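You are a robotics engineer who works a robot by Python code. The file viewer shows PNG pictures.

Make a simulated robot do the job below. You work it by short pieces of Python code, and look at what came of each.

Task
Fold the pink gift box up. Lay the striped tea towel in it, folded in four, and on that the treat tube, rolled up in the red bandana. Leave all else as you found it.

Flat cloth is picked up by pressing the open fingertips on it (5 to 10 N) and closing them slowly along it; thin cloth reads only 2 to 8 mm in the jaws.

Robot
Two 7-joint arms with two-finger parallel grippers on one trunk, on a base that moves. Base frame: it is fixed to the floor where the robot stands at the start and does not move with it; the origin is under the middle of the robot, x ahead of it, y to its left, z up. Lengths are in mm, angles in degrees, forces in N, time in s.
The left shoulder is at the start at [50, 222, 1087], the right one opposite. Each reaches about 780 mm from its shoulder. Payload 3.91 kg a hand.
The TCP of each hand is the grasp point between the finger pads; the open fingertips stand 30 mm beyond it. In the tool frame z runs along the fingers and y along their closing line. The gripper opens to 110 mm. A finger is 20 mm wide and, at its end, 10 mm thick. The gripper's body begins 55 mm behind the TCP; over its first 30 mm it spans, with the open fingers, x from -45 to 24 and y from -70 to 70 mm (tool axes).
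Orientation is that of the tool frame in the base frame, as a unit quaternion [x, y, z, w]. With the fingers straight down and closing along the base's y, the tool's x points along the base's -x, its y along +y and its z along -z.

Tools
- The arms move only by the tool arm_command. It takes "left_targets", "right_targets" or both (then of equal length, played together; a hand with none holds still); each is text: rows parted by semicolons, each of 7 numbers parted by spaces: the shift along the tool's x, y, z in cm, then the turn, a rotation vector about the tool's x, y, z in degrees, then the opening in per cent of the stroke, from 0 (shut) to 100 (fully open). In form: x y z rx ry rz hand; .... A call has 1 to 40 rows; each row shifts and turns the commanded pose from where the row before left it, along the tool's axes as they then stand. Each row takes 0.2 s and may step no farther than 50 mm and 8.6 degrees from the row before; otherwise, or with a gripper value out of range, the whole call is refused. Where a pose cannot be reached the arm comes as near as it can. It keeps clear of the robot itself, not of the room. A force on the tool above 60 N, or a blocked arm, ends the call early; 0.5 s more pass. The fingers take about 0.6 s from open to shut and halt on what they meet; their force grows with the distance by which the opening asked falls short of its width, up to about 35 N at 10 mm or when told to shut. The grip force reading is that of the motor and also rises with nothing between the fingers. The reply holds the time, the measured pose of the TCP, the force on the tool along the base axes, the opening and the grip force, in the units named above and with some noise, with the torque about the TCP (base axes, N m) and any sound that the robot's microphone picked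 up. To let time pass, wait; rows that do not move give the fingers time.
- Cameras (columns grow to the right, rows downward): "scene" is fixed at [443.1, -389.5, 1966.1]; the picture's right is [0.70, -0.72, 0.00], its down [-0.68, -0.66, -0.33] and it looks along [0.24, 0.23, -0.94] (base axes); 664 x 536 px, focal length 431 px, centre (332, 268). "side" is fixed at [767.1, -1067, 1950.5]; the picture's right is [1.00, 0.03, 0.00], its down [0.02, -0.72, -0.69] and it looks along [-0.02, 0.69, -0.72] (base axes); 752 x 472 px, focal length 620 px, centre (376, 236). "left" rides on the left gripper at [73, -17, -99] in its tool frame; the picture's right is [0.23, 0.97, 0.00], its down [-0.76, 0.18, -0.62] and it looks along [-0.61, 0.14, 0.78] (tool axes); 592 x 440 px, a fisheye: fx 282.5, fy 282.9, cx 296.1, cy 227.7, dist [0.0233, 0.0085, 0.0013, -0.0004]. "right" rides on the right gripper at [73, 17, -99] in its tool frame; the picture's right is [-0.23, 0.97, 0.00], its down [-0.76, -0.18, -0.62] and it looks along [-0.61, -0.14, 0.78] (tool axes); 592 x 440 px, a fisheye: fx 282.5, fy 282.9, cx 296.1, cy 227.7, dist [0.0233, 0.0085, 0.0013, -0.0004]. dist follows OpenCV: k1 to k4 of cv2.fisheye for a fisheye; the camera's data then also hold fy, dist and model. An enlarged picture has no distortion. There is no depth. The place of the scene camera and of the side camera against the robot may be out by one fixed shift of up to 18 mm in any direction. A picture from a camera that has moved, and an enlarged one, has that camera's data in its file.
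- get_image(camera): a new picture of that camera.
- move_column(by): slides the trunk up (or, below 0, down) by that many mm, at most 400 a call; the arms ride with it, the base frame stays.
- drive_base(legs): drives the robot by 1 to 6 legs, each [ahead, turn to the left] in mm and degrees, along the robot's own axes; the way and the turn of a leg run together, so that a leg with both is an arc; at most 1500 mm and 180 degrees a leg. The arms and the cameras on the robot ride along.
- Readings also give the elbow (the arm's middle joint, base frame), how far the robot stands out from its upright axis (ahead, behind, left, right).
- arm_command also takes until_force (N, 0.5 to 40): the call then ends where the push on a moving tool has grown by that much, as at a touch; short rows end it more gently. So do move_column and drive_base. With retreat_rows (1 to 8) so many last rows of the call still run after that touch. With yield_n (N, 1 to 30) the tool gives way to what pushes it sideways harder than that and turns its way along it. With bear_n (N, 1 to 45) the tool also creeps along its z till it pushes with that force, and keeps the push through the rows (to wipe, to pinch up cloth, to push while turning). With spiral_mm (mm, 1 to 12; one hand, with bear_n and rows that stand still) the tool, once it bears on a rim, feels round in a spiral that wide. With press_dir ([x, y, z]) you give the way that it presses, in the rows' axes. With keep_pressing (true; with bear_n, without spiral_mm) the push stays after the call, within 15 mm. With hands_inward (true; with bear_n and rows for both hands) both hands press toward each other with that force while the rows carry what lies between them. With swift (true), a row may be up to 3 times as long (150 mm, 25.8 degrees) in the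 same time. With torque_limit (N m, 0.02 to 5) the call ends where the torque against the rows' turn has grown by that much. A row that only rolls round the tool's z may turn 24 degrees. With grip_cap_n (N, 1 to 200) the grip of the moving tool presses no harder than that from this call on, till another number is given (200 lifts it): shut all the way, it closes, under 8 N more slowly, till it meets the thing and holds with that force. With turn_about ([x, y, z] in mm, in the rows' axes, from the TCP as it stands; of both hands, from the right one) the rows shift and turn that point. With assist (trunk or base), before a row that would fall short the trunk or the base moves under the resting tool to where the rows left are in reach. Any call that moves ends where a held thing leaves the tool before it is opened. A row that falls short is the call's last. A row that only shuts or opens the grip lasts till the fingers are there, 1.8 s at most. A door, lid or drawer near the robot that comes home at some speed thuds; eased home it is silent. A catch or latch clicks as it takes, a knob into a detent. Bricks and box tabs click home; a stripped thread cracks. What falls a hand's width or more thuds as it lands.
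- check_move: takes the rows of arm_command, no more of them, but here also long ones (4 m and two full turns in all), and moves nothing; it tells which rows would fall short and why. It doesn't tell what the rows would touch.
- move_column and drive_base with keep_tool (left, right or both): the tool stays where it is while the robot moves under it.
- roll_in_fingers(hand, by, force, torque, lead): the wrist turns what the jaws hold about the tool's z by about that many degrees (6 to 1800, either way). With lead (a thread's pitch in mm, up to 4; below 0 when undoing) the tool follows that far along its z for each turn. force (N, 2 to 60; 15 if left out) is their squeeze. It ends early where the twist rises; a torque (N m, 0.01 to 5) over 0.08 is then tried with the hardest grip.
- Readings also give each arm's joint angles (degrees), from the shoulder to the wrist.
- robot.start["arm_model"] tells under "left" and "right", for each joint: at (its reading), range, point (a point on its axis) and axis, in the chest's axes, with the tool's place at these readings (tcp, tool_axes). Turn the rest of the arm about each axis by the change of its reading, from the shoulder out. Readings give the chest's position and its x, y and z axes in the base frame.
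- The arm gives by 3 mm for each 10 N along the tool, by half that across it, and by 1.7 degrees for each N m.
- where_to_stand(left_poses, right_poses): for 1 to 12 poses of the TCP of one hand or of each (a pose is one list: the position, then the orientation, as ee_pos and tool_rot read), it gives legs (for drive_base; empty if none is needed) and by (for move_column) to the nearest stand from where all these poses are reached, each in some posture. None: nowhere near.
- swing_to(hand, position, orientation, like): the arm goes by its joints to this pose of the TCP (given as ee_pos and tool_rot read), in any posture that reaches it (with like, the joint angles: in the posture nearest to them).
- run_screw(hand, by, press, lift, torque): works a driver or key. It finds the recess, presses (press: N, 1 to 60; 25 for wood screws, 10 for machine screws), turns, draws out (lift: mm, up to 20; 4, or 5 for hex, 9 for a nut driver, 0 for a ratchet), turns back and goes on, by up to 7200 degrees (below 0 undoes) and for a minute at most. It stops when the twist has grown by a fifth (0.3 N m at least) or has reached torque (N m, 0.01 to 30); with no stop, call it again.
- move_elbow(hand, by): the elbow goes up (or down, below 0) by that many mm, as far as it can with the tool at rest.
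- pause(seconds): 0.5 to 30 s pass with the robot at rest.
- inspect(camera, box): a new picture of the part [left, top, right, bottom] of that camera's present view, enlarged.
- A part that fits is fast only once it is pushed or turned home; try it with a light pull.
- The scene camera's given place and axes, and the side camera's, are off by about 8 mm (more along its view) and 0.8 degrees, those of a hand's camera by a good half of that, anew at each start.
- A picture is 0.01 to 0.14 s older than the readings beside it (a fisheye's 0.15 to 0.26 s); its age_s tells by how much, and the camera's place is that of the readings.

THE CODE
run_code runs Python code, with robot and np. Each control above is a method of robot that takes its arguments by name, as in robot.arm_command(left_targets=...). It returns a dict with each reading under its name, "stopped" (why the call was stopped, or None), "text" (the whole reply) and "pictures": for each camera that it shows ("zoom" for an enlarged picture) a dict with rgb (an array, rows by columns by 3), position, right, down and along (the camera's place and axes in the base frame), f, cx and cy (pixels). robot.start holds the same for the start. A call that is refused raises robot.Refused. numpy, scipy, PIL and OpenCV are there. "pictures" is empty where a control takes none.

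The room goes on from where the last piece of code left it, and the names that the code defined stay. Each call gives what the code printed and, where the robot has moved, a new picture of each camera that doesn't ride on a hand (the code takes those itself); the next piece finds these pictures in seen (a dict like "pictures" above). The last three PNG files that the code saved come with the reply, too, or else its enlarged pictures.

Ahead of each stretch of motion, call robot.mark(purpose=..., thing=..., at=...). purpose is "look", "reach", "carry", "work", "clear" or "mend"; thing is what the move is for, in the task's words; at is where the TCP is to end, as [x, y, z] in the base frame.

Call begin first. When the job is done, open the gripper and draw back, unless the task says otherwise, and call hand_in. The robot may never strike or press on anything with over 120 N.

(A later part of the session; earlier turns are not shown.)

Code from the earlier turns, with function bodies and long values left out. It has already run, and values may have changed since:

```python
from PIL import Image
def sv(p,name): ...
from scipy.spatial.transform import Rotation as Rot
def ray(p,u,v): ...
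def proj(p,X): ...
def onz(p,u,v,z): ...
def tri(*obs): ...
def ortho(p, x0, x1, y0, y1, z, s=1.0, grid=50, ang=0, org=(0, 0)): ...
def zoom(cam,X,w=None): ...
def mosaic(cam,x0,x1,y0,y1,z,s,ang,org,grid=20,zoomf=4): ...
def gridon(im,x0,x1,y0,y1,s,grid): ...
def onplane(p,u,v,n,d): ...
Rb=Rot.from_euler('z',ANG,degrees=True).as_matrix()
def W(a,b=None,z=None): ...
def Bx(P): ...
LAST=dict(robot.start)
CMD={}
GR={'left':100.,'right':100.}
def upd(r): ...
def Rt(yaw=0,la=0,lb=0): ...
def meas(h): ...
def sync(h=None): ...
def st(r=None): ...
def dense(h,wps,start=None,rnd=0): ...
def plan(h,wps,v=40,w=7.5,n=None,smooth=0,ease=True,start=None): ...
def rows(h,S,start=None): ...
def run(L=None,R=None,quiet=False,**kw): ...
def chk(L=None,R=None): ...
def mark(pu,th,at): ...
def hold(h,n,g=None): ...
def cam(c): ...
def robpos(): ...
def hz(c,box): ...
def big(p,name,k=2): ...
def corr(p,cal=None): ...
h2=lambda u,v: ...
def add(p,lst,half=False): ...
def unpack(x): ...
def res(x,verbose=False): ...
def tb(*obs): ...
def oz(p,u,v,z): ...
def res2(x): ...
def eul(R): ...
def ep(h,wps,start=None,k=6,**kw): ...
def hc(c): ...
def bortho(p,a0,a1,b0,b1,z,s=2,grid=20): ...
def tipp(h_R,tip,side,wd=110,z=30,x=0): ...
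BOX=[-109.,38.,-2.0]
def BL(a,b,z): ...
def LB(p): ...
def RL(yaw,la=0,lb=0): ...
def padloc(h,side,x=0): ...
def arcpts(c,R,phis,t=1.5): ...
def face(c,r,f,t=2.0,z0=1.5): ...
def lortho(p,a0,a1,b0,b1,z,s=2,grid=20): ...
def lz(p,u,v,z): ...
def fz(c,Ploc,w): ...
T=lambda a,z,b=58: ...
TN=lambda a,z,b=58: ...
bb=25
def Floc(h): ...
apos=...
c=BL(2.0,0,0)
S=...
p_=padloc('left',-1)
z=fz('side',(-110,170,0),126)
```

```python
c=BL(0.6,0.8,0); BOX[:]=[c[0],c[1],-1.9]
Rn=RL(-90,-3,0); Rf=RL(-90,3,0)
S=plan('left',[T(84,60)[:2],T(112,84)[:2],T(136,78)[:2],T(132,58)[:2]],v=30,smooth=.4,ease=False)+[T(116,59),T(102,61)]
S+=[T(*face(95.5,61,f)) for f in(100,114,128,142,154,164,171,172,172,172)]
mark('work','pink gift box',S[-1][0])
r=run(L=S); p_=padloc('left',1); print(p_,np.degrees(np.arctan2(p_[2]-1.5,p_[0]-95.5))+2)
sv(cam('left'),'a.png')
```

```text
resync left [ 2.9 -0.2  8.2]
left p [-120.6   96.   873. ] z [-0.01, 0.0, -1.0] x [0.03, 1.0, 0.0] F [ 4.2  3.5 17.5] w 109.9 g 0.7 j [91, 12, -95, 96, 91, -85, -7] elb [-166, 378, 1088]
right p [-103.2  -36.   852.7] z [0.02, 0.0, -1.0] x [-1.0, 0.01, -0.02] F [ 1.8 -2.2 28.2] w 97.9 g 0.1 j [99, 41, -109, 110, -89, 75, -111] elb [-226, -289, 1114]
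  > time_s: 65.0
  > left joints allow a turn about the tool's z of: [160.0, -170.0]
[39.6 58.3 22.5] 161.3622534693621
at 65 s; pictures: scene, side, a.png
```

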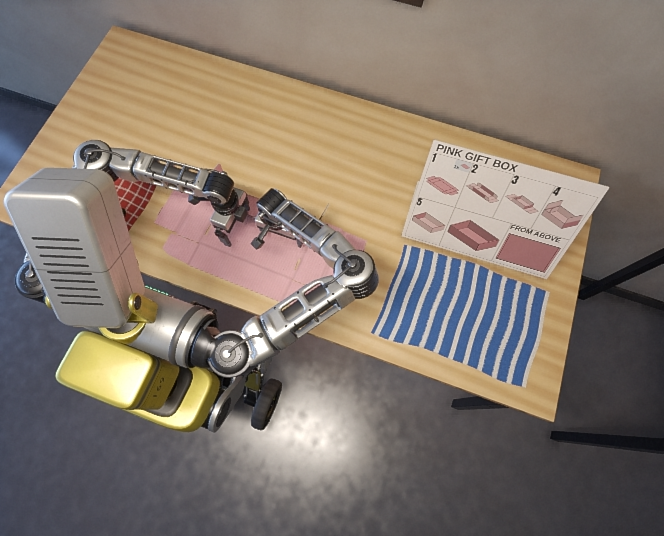

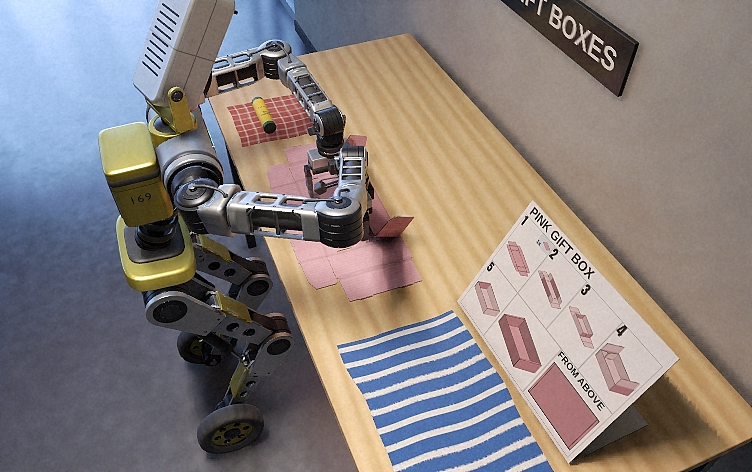

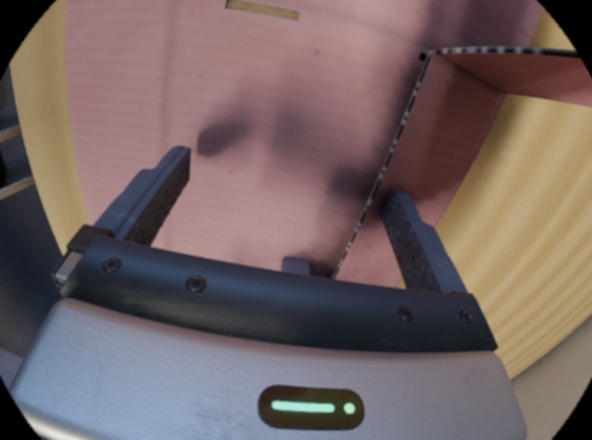

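```python
z=fz('side',(60,-150,30),126); sv(z,'a.png')
z=fz('scene',(60,150,30),112); sv(z,'b.png')
z=fz('scene',(60,-150,30),112); sv(z,'c.png')
```

```text
at 65 s; pictures: a.png, b.png, c.png
```

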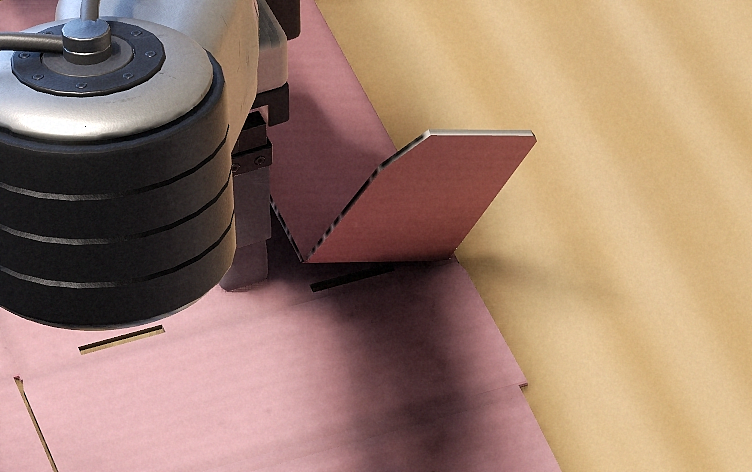

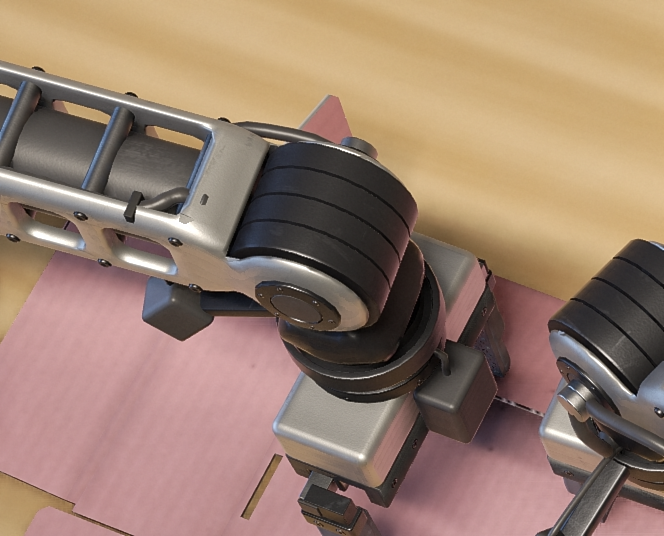

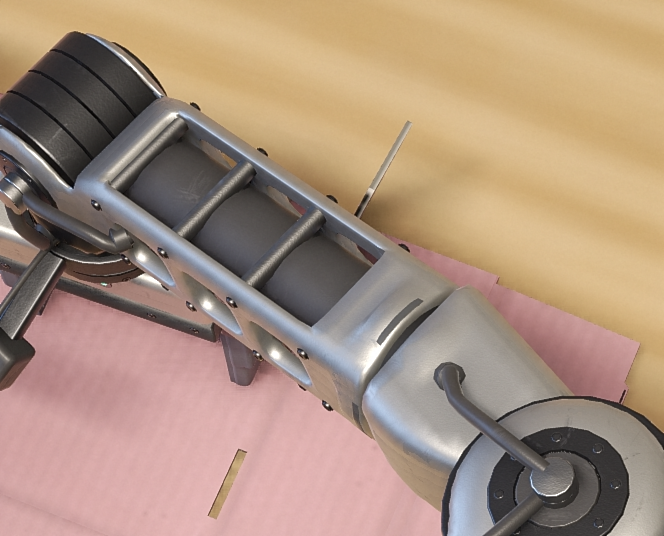

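```python
S=[T(*face(95.5,61,f)) for f in(158,148,136,124,112,100,92)]
mark('mend','pink gift box',S[-1][0])
r=run(L=S); print(padloc('left',1))
z=fz('side',(60,-150,30),126); sv(z,'a.png'); sv(cam('left'),'b.png')
Image.fromarray(lortho(fz('scene',(0,0,0),250),-190,250,-320,320,3,2)).save('c.png')
```

```text
resync left [ -0.5  -0.2 -11.3]
left p [-64.   94.  904.1] z [-0.1, 0.0, -0.99] x [0.04, 1.0, -0.0] F [0.3 1.4 1.4] w 109.9 g 0.1 j [92, 8, -91, 77, 98, -92, -23] elb [-163, 356, 1094]
right p [-103.2  -36.   852.7] z [0.01, 0.01, -1.0] x [-1.0, 0.01, -0.01] F [ 0.9 -2.4 28.7] w 97.9 g 0.1 j [99, 41, -109, 110, -88, 75, -111] elb [-226, -289, 1114]
  > time_s: 67.0
  > left joints allow a turn about the tool's z of: [150.0, -200.0]
[93.1 57.2 48.7]
at 67 s; pictures: scene, side, a.png, b.png, c.png
```

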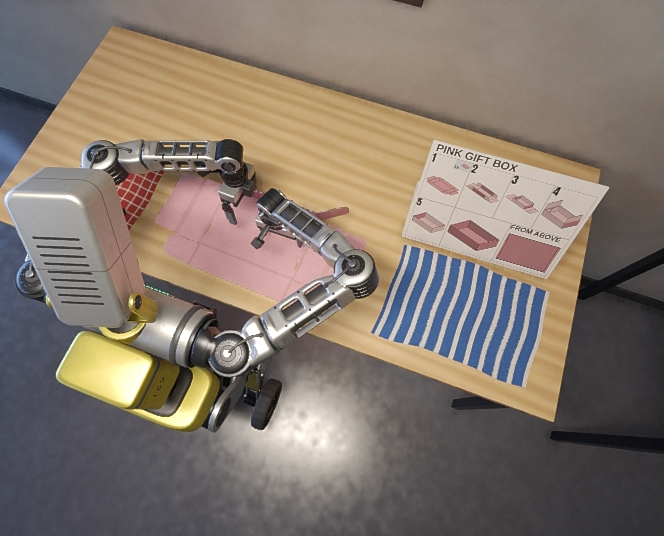

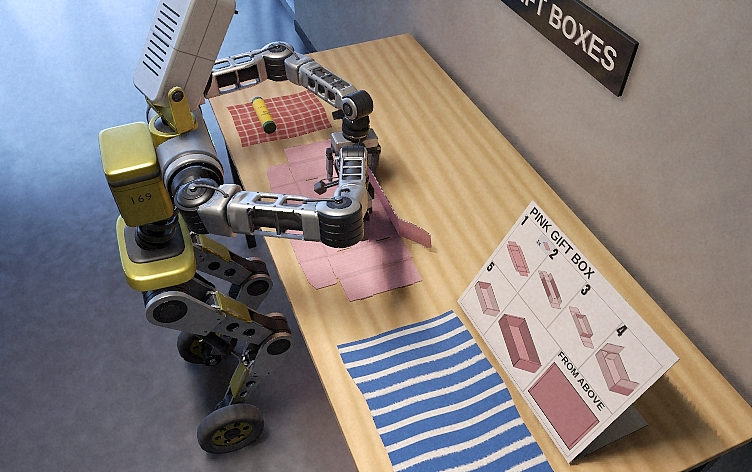

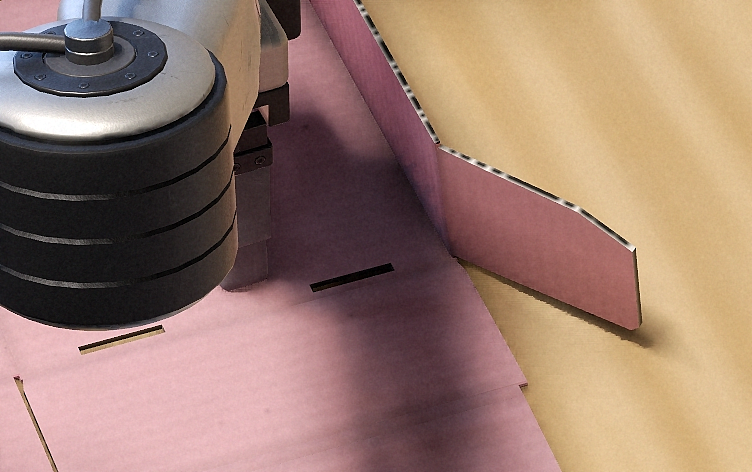

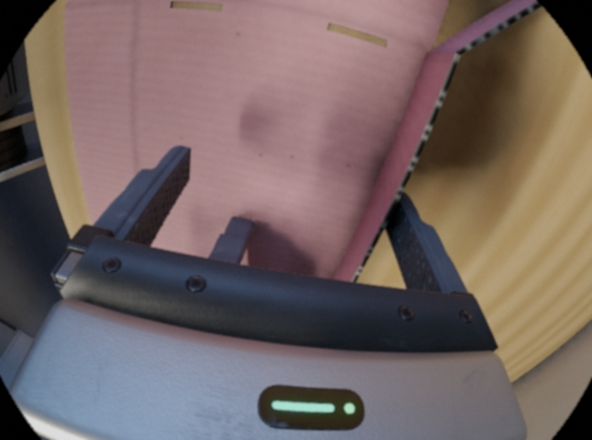

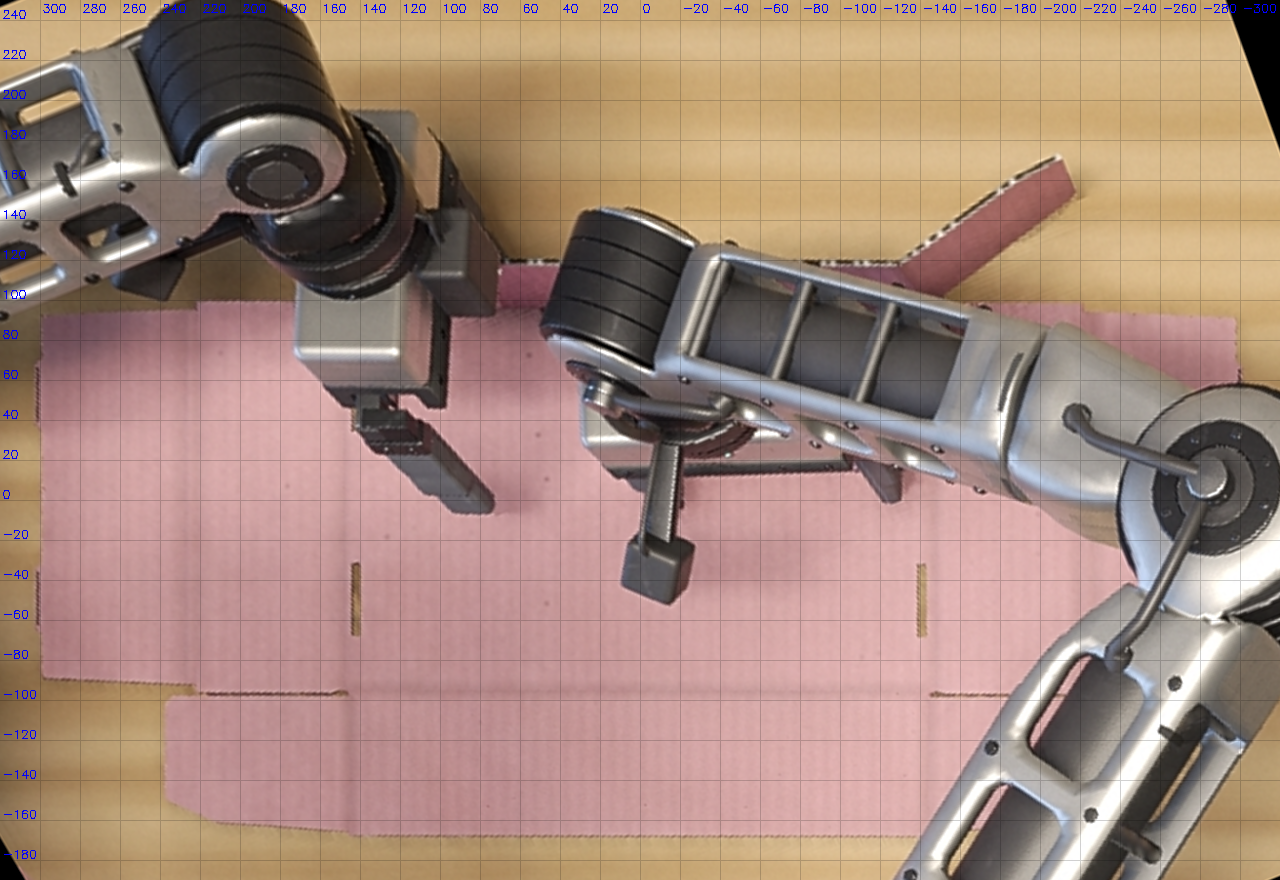

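```python
def run(L=None,R=None,quiet=False,**kw):
    S={k:list(v) for k,v in(('left',L),('right',R)) if v}
    n=max(len(v) for v in S.values())
    for k in S: S[k]+= [S[k][-1]]*(n-len(S[k]))
    for i in range(0,n,40):
        a={k+'_targets':rows(k,S[k][i:i+40]) for k in S}
        r=upd(robot.arm_command(**a,**kw))
        for k in S:
            e=S[k][i:i+40][-1]; CMD[k]=(e[0],e[1]); GR[k]=e[2]
            p,Q=meas(k)
            if not quiet or np.linalg.norm(p-e[0])>6: print('off',k,p-e[0])
            if r.get('stopped'): sync(k)
        if r.get('stopped'): break
    if not quiet: st(r)
    elif r.get('stopped'): print('STOPPED',r['stopped'])
    return r
c=BL(0.5,0,0); BOX[:]=[c[0],c[1],-2.05]
Rn=RL(-90,-3,0); Rf=RL(-90,3,0); bb=25
mark('mend','pink gift box',TN(168,0,bb)[0])
p,R_=CMD['right']; Rtw=Rot.from_euler('z',1.2,degrees=True)*R_
r=run(R=[(p+[-3,0,0],Rtw,90)]*3,bear_n=40,keep_pressing=True,quiet=True)
S=plan('left',[T(104,66)[:2],T(102,90)[:2],T(55,95)[:2],TN(150,62,50)[:2],TN(174,25,bb+3)[:2],TN(174,4,bb)[:2]],v=32,smooth=.5)+[TN(173.5,.5,bb)]+[TN(a,-.2,bb) for a in(171.5,168,165,162,160,160)]
r=run(L=S); print(padloc('left',-1))
Image.fromarray(lortho(fz('scene',(0,0,0),250),-190,250,-320,320,3,2)).save('c.png')
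```

```text
off left [-7.5 -0.2 -0.7]
left p [-220.1   66.2  851.9] z [0.03, 0.0, -1.0] x [0.04, 1.0, 0.0] F [-15.4   0.7   2.5] w 110.2 g 0.8 j [91, 6, -99, 112, 86, -82, 14] elb [-163, 344, 1086]
right p [-103.7  -36.   852.7] z [0.03, 0.01, -1.0] x [-1.0, 0.01, -0.03] F [ 6.8 -0.9 38.8] w 97.9 g 0.2 j [99, 41, -109, 111, -90, 74, -111] elb [-227, -290, 1114]
  > time_s: 71.4
  > left joints allow a turn about the tool's z of: [180.0, -160.0]
[-168.3   24.8    0.2]
at 71 s; pictures: scene, side, c.png
```

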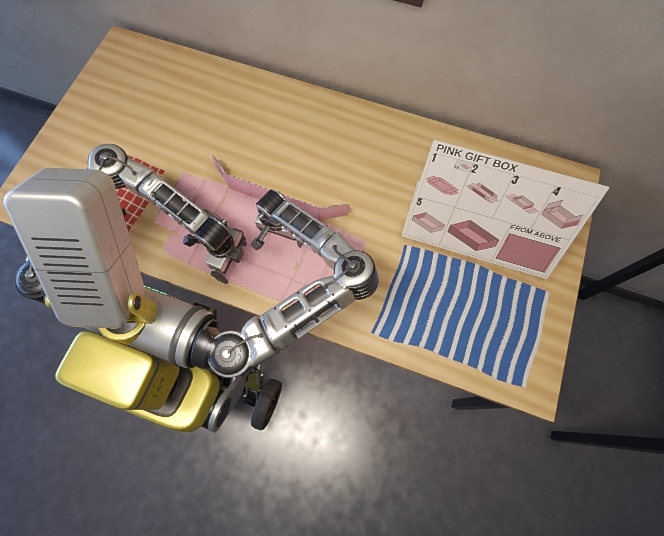

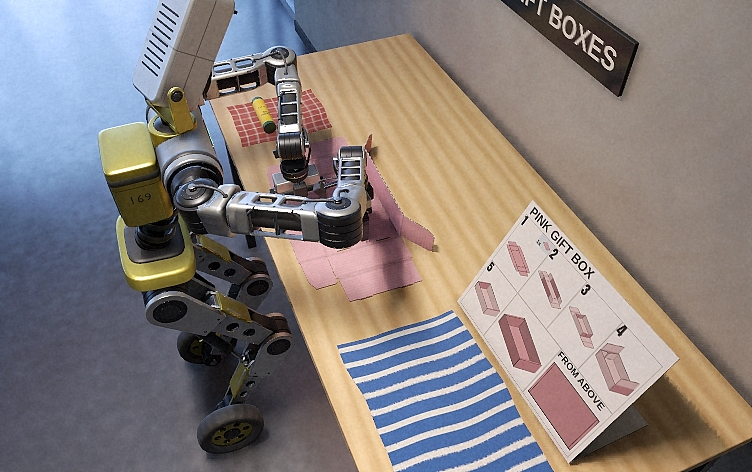

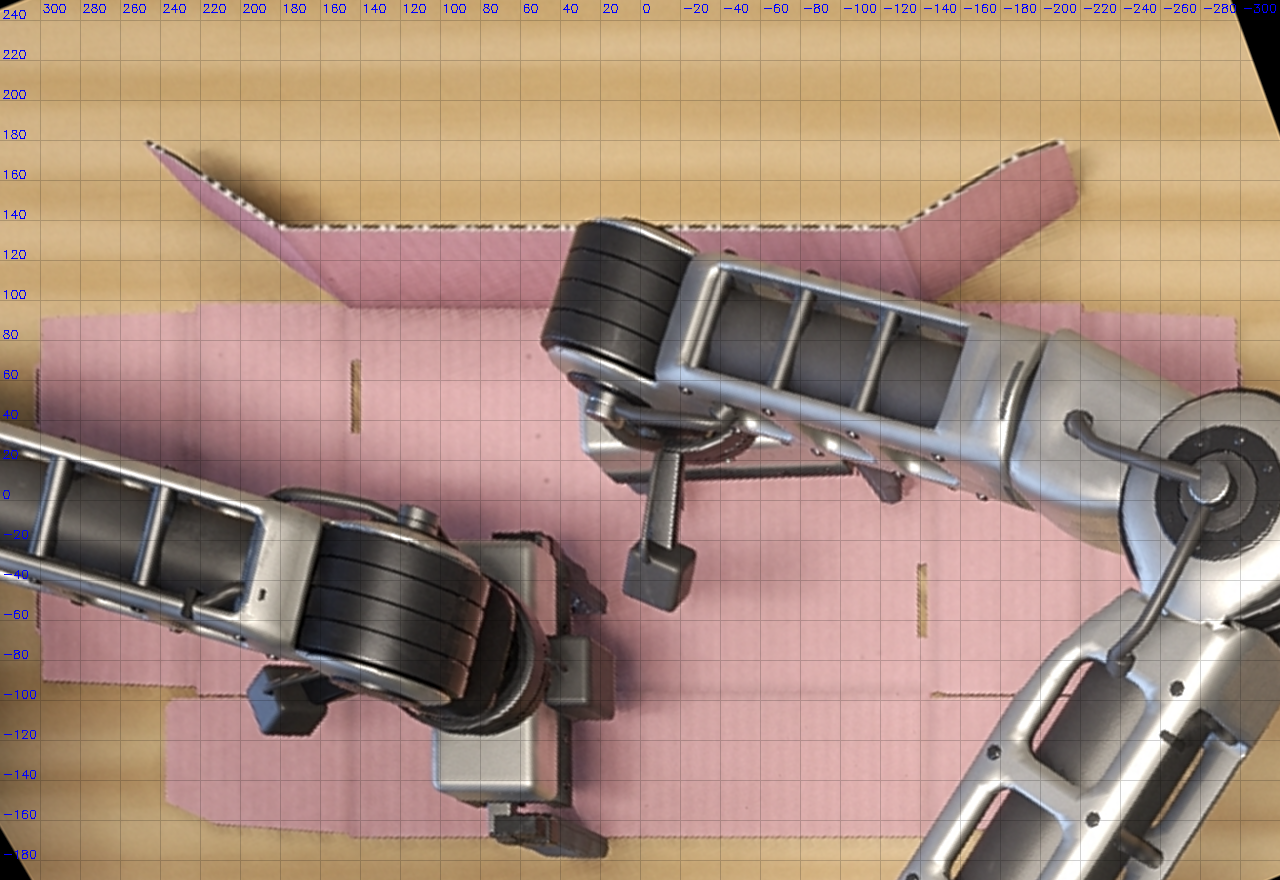

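```python
mark('work','pink gift box',TN(140,47,bb)[0])
S=[TN(a,z,bb) for a,z in arcpts(95.5,64.2,[1,3,6,10,14,18,22,27],t=0.0)]
r=run(L=S,quiet=True); print(padloc('left',-1),Floc('left'))
if -Floc('left')[0]>7:
    S=[TN(a,z,bb) for a,z in arcpts(95.5,64.8,[32,38,44,50],t=0.0)]
    r=run(L=S); print(padloc('left',-1),Floc('left'))
sv(cam('left'),'a.png')
```

```text
[-152.6   24.9   28.3] [ 0.2 -0.3 -0.7]
at 73 s; pictures: scene, side, a.png
```

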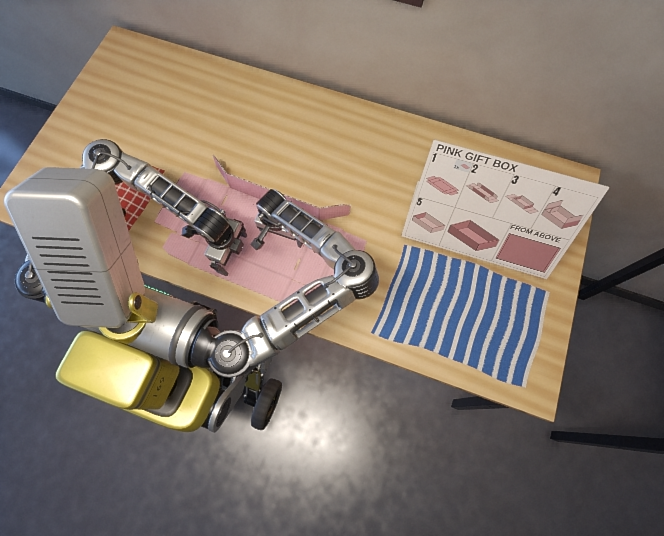

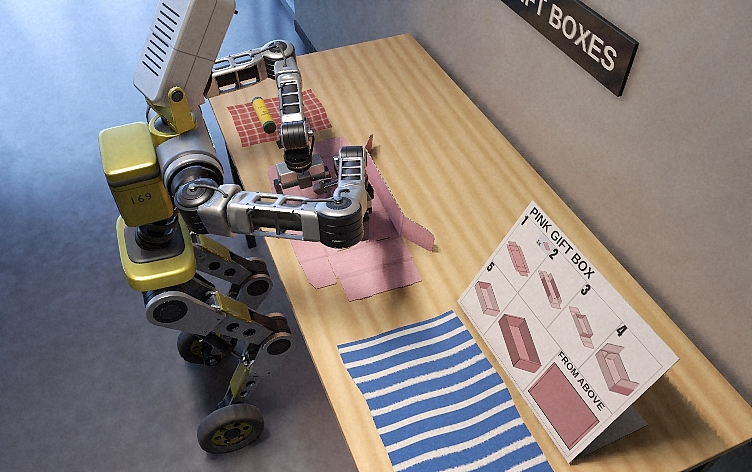

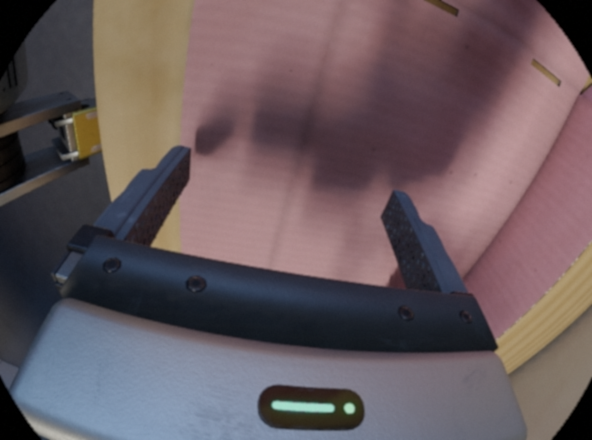

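```python
p,R_=CMD['right']; Ru=Rot.from_euler('z',-1.2,degrees=True)*R_
mark('mend','pink gift box',meas('right')[0]+[-73,0,0])
r=run(R=[(p+[1,0,0],Ru,90)]*3+plan('right',[(p+[-73,0,0],Ru)],v=12,start=(p+[1,0,0],Ru))+[(p+[-73,0,0],Ru,90)],bear_n=14,keep_pressing=True)
BOX[0]-=73
Image.fromarray(lortho(fz('scene',(0,0,0),250),-190,250,-320,320,3,2)).save('a.png')
pl=hc('left'); Image.fromarray(lortho(pl,-190,130,0,180,3,3)).save('b.png')
```

```text
off right [ 4.  -0.1  0.3]
left p [-204.4   65.8  881. ] z [0.05, 0.0, -1.0] x [0.03, 1.0, 0.0] F [ 0.5 -0.2  0.4] w 109.9 g 0.1 j [94, 6, -96, 111, 89, -84, 12] elb [-164, 348, 1103]
right p [-177.7  -36.7  852.9] z [0.02, 0.01, -1.0] x [-1.0, 0.01, -0.02] F [ 6.1 -1.3 14.7] w 98.4 g 0.0 j [100, 46, -110, 128, -94, 76, -98] elb [-244, -310, 1113]
  > time_s: 75.9
  > right joints allow a turn about the tool's z of: [270.0, -70.0]
at 76 s; pictures: scene, side, a.png, b.png
```

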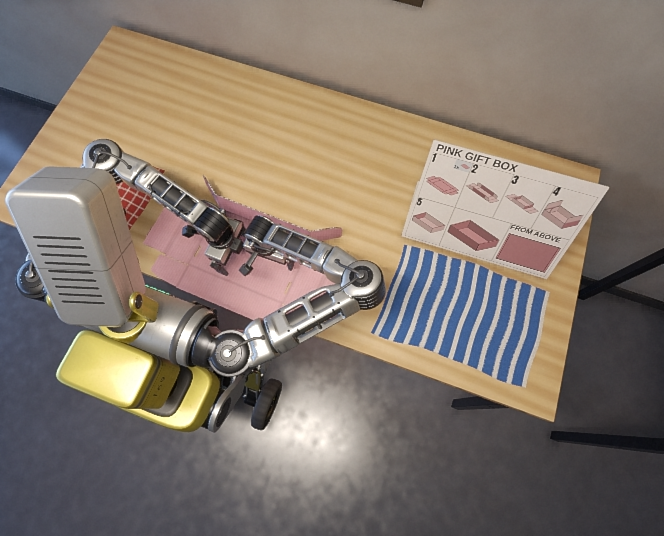

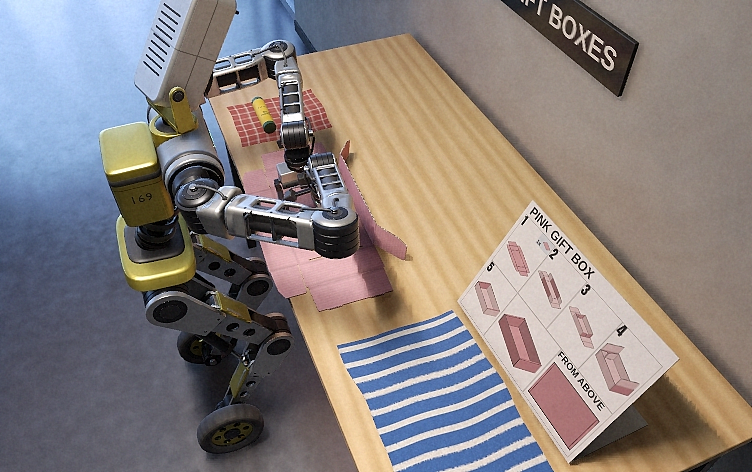

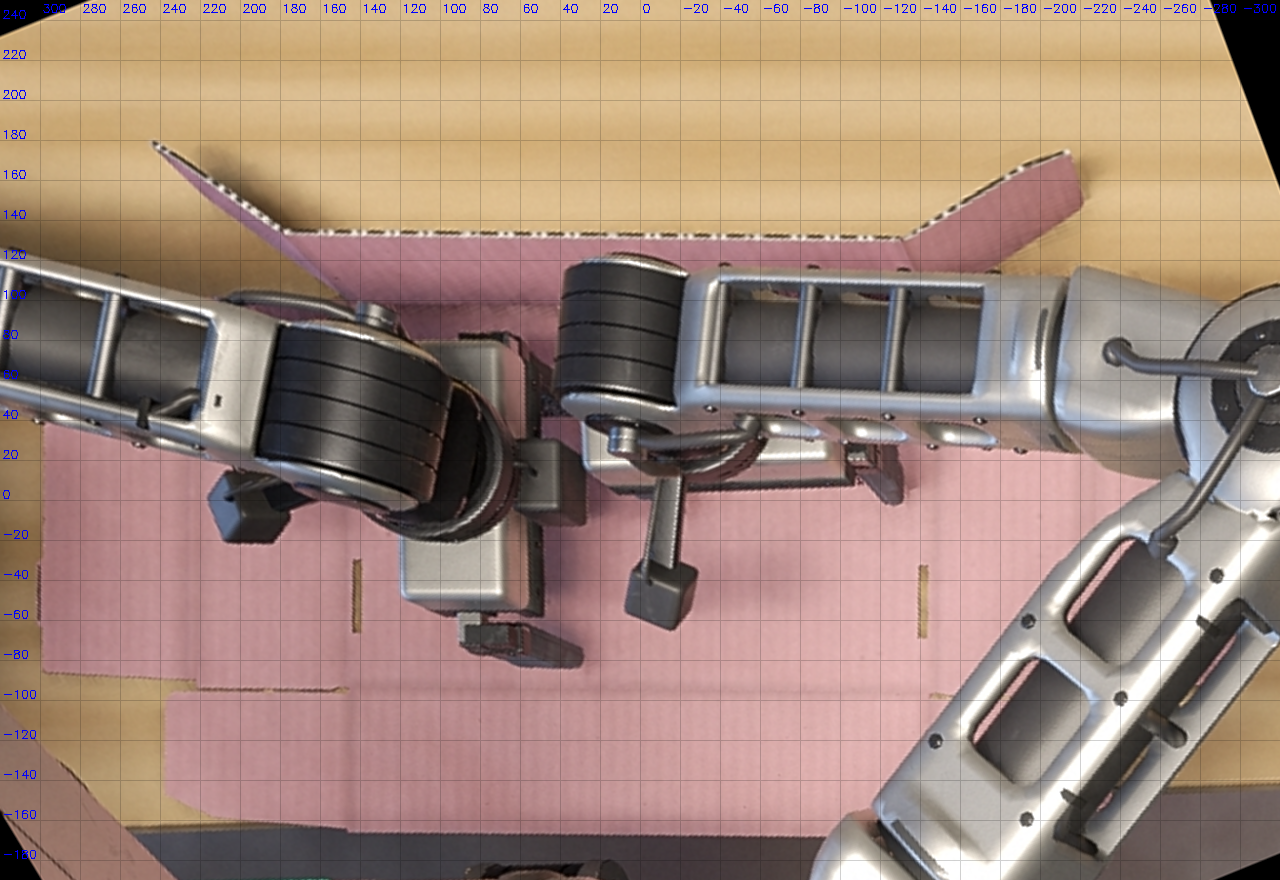

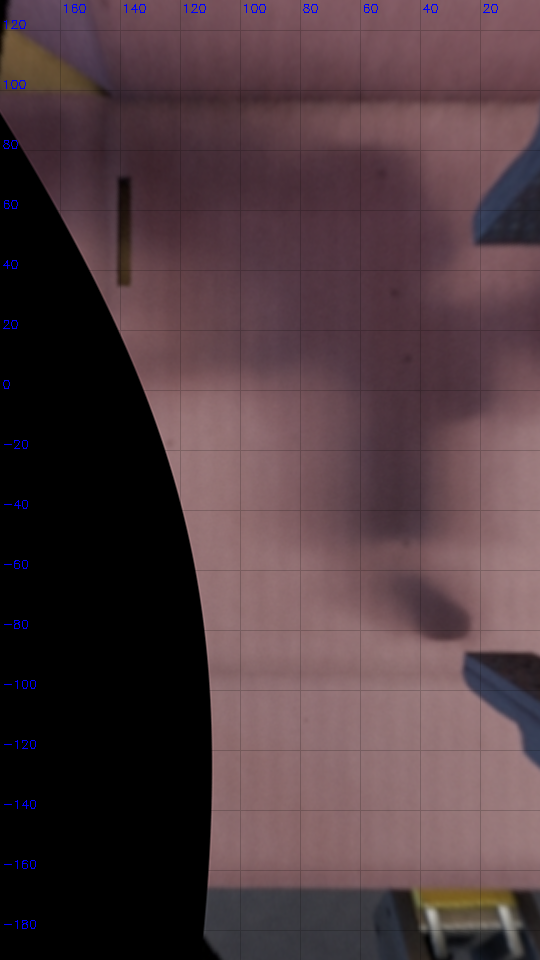

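```python
c=BL(1.2,-.7,0); BOX[:]=[c[0],c[1],-2.45]
def TN2(a,z,b,tilt,up):
    R=RL(-90,-tilt,0); return (tipp(R,BL(-a,b,z),-1,z=30-up),R,100)
bb=28
S1=plan('left',[TN2(150,36,bb,8,12)[:2],TN2(175,22,bb,10,12)[:2],TN2(175,0,bb,10,12)[:2]],v=26,smooth=.5)+[TN2(a,0,bb,10,12) for a in(170,166,163,162.5)]
S2=[TN2(a,z,bb,10,12) for a,z in arcpts(95.5,67,[2,5,10,15,21,27,33,40,47],t=0)]
chk(L=S1+S2)
mark('mend','pink gift box',S1[-1][0])
p,R_=CMD['right']; Rtw=Rot.from_euler('z',1.0,degrees=True)*R_
```

```text
every row is in reach
at 76 s; pictures: scene, side
```

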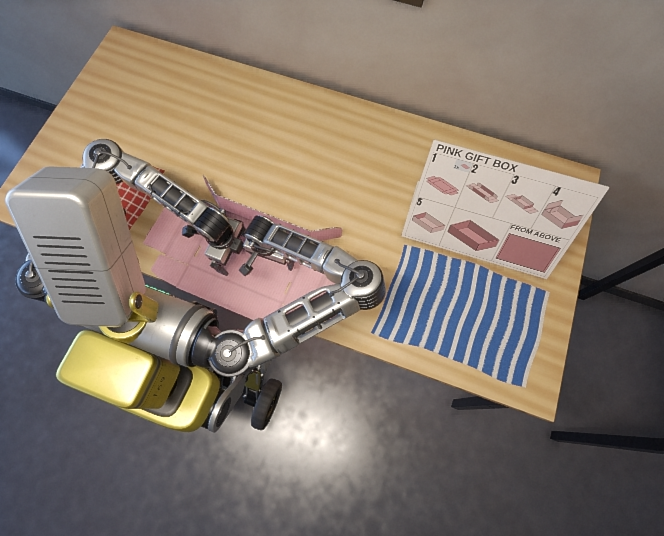

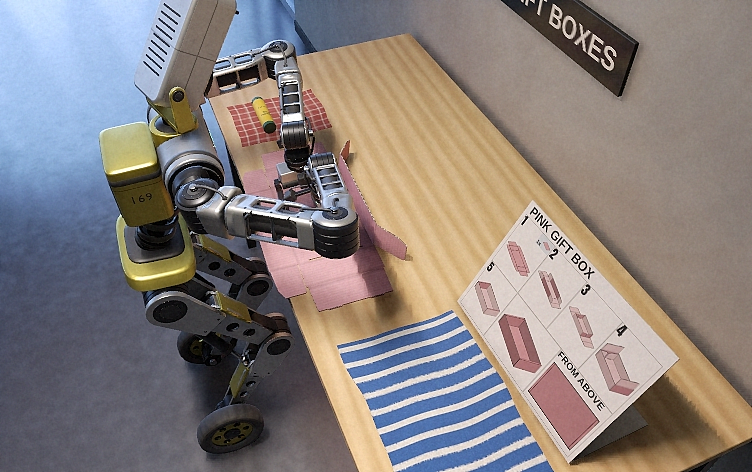

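```python
r=run(R=[(p,Rtw,90)]*3,bear_n=35,keep_pressing=True,quiet=True)
S1=plan('left',[TN2(150,36,bb,8,11)[:2],TN2(173,22,bb,9,11)[:2],TN2(173,0,bb,9,11)[:2]],v=26,smooth=.4)+[TN2(a,0,bb,9,11) for a in(169,165.5,163,162.5)]
r=run(L=S1,quiet=True); print(padloc('left',-1),padloc('left',1),Floc('left'))
if -Floc('left')[0]>6:
    S2=[TN2(a,z,bb,9,11) for a,z in arcpts(95.5,67,[2,5,10,15,21,27],t=0)]
    r=run(L=S2); print(padloc('left',-1),Floc('left'))
sv(cam('left'),'a.png')
```

```text
[-166.7   27.9  -12.4] [-57.9  27.7   3.5] [-13.2  -1.1  -0.2]
off left [-5.5  0.4 -1.9]
left p [-286.8   69.7  876.2] z [0.14, -0.01, -0.99] x [0.05, 1.0, 0.0] F [-14.1   0.7  -0.8] w 109.9 g 0.0 j [96, 0, -98, 125, 84, -85, 33] elb [-164, 314, 1112]
right p [-177.6  -36.6  852.7] z [0.02, 0.01, -1.0] x [-1.0, 0.0, -0.02] F [ 5.5 -2.7 35.1] w 98.4 g 0.0 j [99, 46, -110, 128, -94, 75, -99] elb [-244, -311, 1113]
  > time_s: 80.5
  > left joints allow a turn about the tool's z of: [200.0, -140.0]
[-159.4   28.5   18.6] [-14.2   0.1  -0.8]
at 81 s; pictures: scene, side, a.png
```

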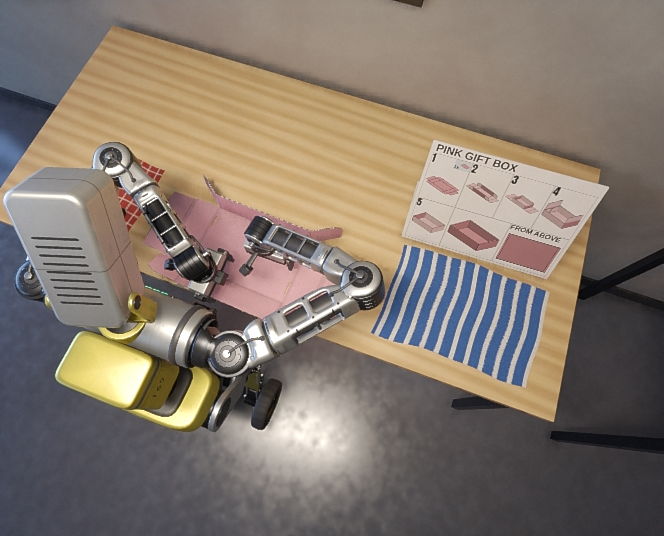

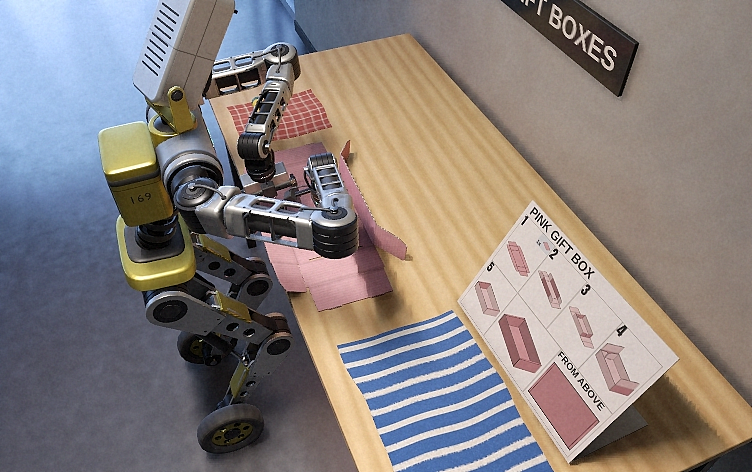

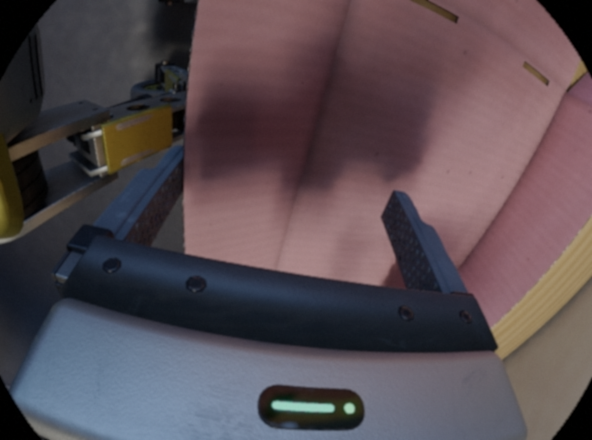

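```python
S=[TN2(a,z,bb,9,11) for a,z in arcpts(95.5,68.5,[34,42,50,58],t=0)]+[TN2(123,65,bb,7.5,11),TN2(112,69,30,5.5,11),TN2(102,71,36,4,11)]
Rn=RL(-90,-3,0)
S+=[TN(*face(95.5,61,f),b) for f,b in((97,44),(109,52),(121,58),(131,58),(138,58),(138,58),(138,58),(138,58))]
chk(L=S)
mark('work','pink gift box',S[-1][0])
r=run(L=S); p_=padloc('left',-1); print(p_,np.degrees(np.arctan2(p_[2]-1.5,-p_[0]-95.5))+2)
sv(cam('left'),'a.png'); z=fz('side',(-60,-150,30),126); sv(z,'b.png')
```

```text
every row is in reach
off left [-1.8 -0.3 -0. ]
left p [-176.2   94.4  896.6] z [0.04, -0.0, -1.0] x [0.04, 1.0, -0.0] F [-5.7 -0.8  4.3] w 109.9 g 0.5 j [94, 13, -94, 110, 91, -86, 5] elb [-167, 382, 1105]
right p [-177.6  -36.6  852.6] z [0.02, 0.01, -1.0] x [-1.0, 0.0, -0.02] F [ 4.8 -2.2 35.6] w 98.4 g 0.1 j [99, 46, -110, 128, -94, 75, -99] elb [-244, -311, 1113]
  > time_s: 83.6
  > left joints allow a turn about the tool's z of: [170.0, -150.0]
[-53.6  57.5  44.3] 136.368694376659
at 84 s; pictures: scene, side, a.png, b.png
```

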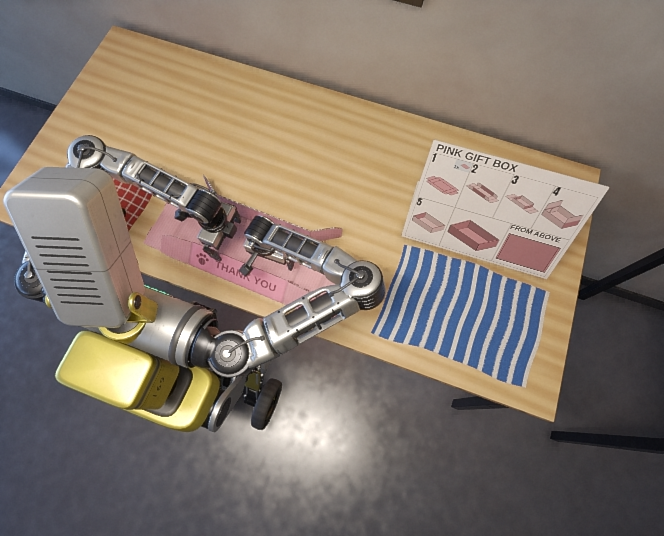

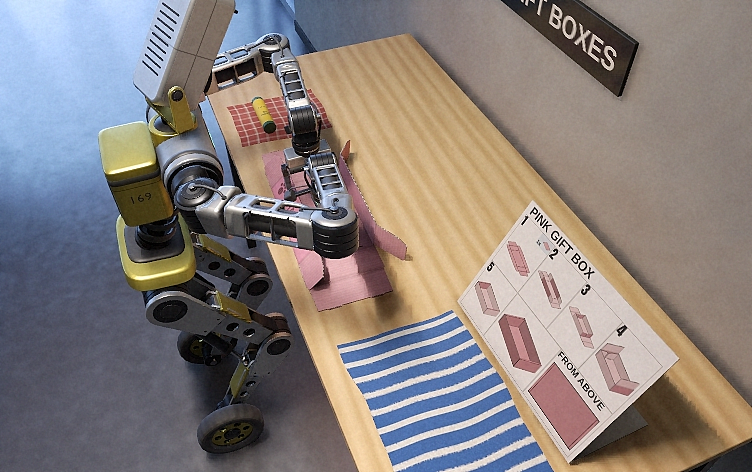

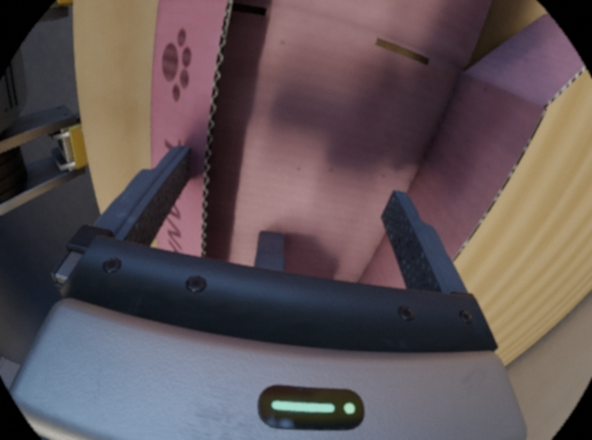

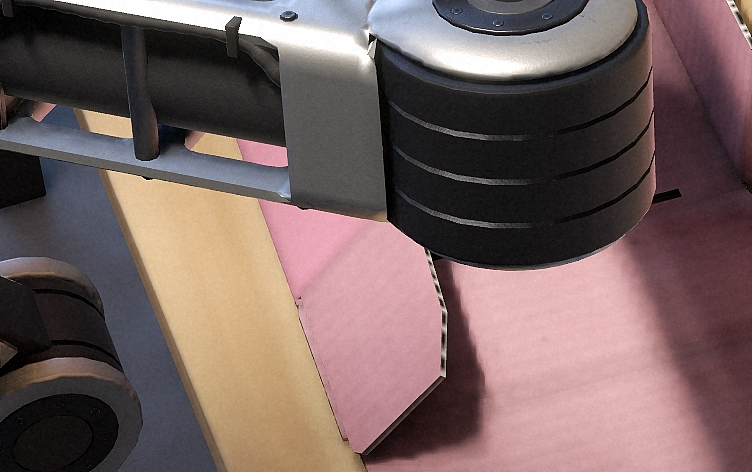

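```python
def grip(w): return float(np.clip(w/1.095,0,100))
S=[TN(*face(95.5,63,f)) for f in(128,112,96)]+[TN(110,70)]
Rv=RL(-90)
S+=plan('left',[TN(118,92,70)[:2],(BL(-80,205,130),Rv,0)],start=S[-1][:2],smooth=.5)
mark('clear','pink gift box',S[-1][0])
r=run(L=S,quiet=True)
p,R_=CMD['right']; Ru=Rot.from_euler('z',-1.0,degrees=True)*R_
mark('carry','pink gift box',meas('right')[0]+[70,0,0])
r=run(R=[(p+[3,0,0],Ru,90)]*3+plan('right',[(p+[80,0,0],Ru)],v=14,start=(p+[3,0,0],Ru))+[(p+[76.5,0,0],Ru,90)],bear_n=15,keep_pressing=True)
BOX[0]+=72
Image.fromarray(lortho(fz('scene',(0,0,0),250),-190,250,-320,320,3,2)).save('a.png')
pl=hc('left'); Image.fromarray(lortho(pl,-190,130,60,320,3,3)).save('b.png')
```

```text
off right [ 1.4 -0.3  0.1]
left p [-249.   244.6  949.3] z [0.0, -0.0, -1.0] x [0.04, 1.0, -0.0] F [-0.2  0.1  0. ] w 46.8 g 0.1 j [100, 45, -85, 140, 103, -92, 3] elb [-240, 533, 1123]
right p [-103.8  -36.9  852.7] z [0.01, 0.0, -1.0] x [-1.0, -0.0, -0.01] F [-0.5  0.1 12.4] w 98.4 g 0.1 j [98, 41, -107, 111, -89, 76, -112] elb [-227, -291, 1108]
  > time_s: 88.8
  > right joints allow a turn about the tool's z of: [280.0, -60.0]
at 89 s; pictures: scene, side, a.png, b.png
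```

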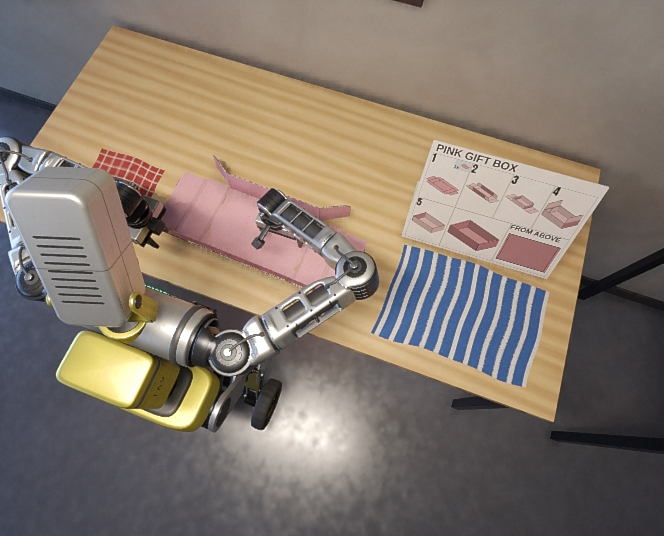

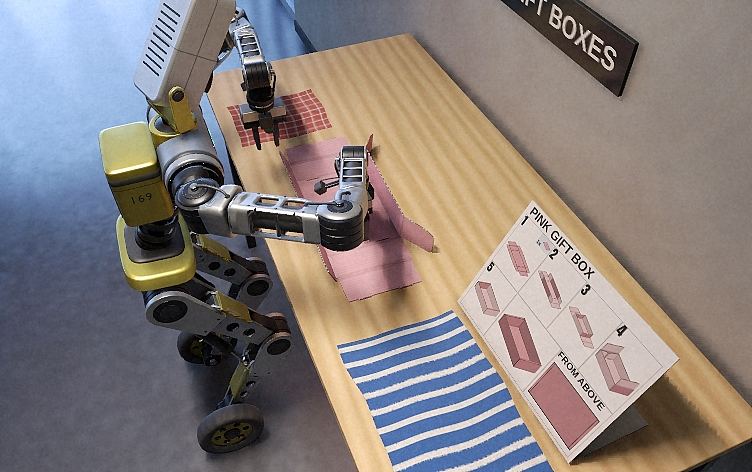

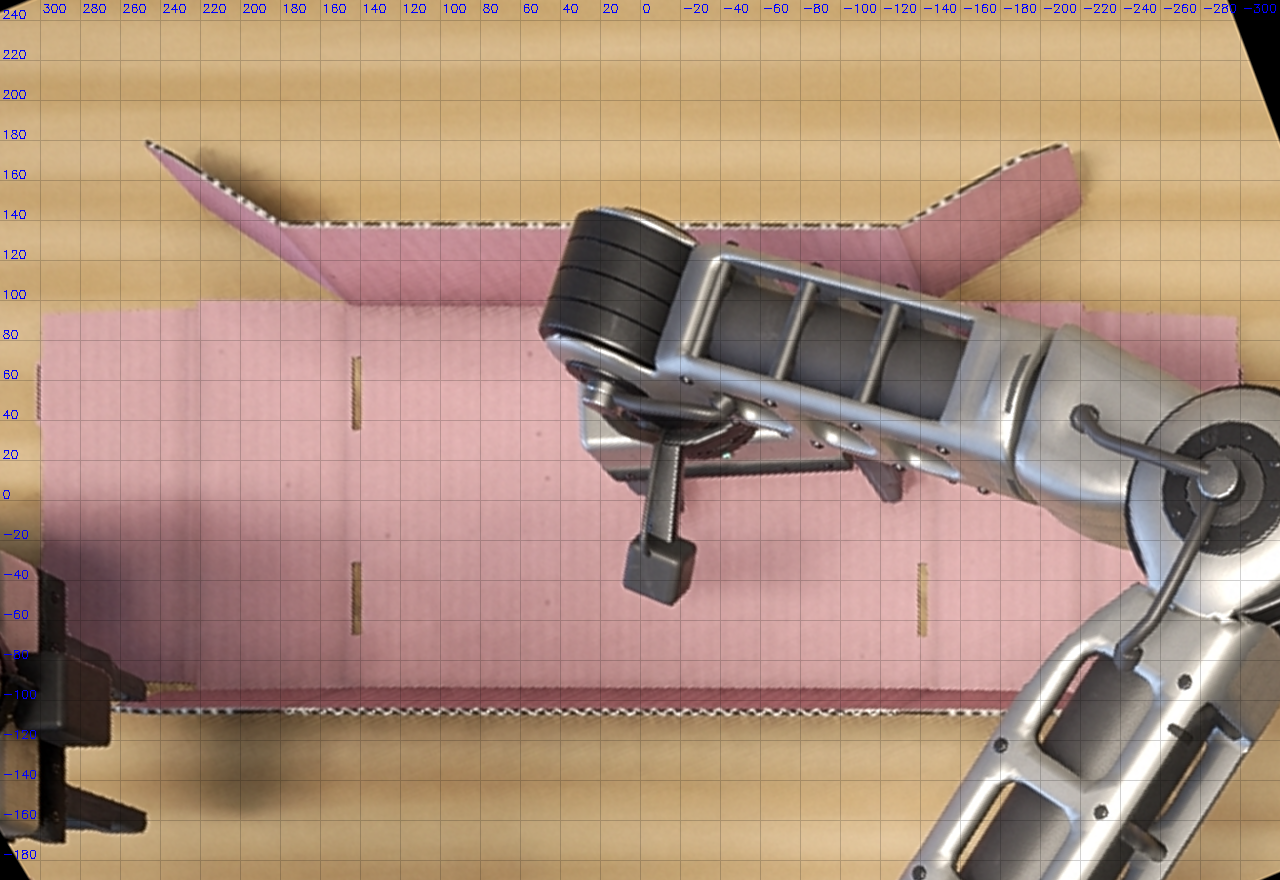

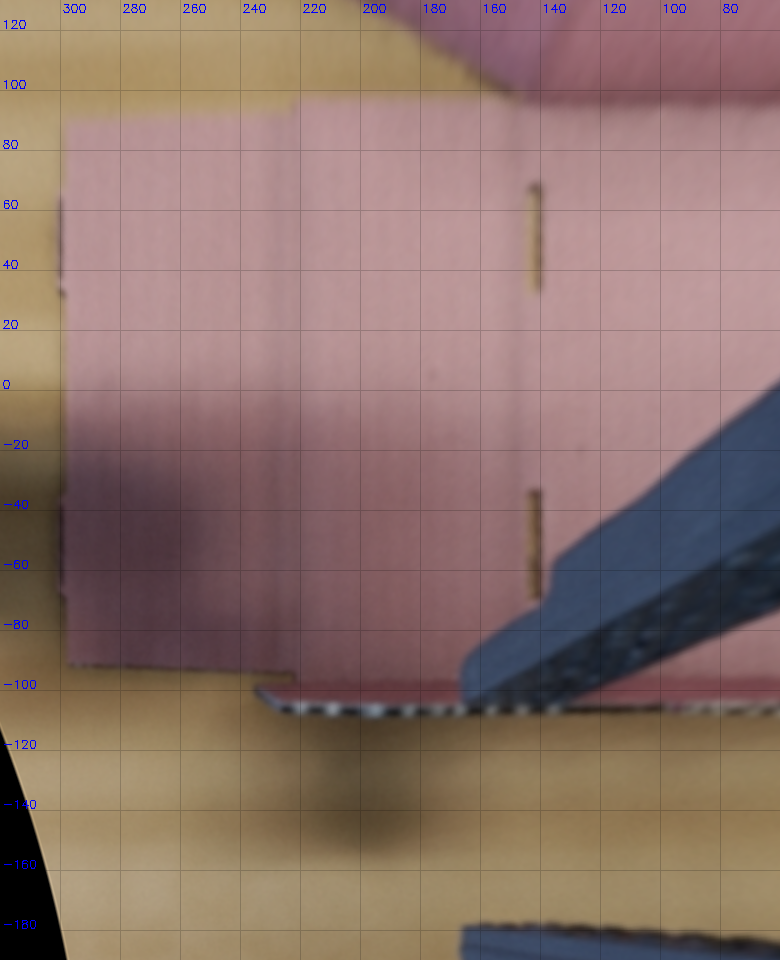

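```python
c=BL(.7,0,0); BOX[:]=[c[0],c[1],-2.45]
mark('work','pink gift box',BL(-92,100,65))
r=run(R=hold('right',2),bear_n=25,keep_pressing=True,quiet=True)
def EP(sa,sb,ap,ao,b,z,yaw):
    """ap: |a| of pushing pad, ao: |a| of other pad (outside), z: tip height"""
    return (BL(sa*(ap+ao)/2,sb*b,z+30),RL(yaw),grip(ao-ap))
near=[(148,150,205),(122,146,207),(99,143,205),(77,141,187),(63,140,157),(59,134,128),(68,120,109),(79,106,101),(82,104,100),(82,104,100)]
def earpath(sa,sb,pts,yaw,z=35):
    S=[]
    for i in range(len(pts)):
        if i: 
            m=(np.array(pts[i-1])+pts[i])/2
            if np.abs(np.array(pts[i-1])-pts[i]).max()>15: S.append(EP(sa,sb,*m,z,yaw))
        S.append(EP(sa,sb,*pts[i],z,yaw))
    return S
GR['left']=grip(46.8)
e0=EP(-1,1,*near[0],35,-90)
S=plan('left',[(BL(-154,205,100),None,10),e0],v=25)+earpath(-1,1,near[1:],-90)
chk(L=S)
r=run(L=S,grip_cap_n=200)
sv(cam('left'),'a.png'); sv(fz('scene',(-60,130,30),112),'b.png')
```

```text
every row is in reach
off left [ 1.   0.5 -1. ]
left p [-193.7  141.2  884. ] z [0.0, -0.0, -1.0] x [0.05, 1.0, -0.0] F [0.2 2.2 0.8] w 22.1 g 1.1 j [91, 22, -93, 119, 90, -87, 4] elb [-178, 429, 1087]
right p [-103.7  -38.1  852.7] z [0.01, 0.01, -1.0] x [-1.0, -0.0, -0.01] F [ 0.9 -4.6 24.9] w 99.1 g 0.3 j [97, 42, -107, 111, -90, 76, -112] elb [-229, -292, 1107]
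  > time_s: 94.1
  > left joints allow a turn about the tool's z of: [170.0, -160.0]
at 94 s; pictures: scene, side, a.png, b.png
```

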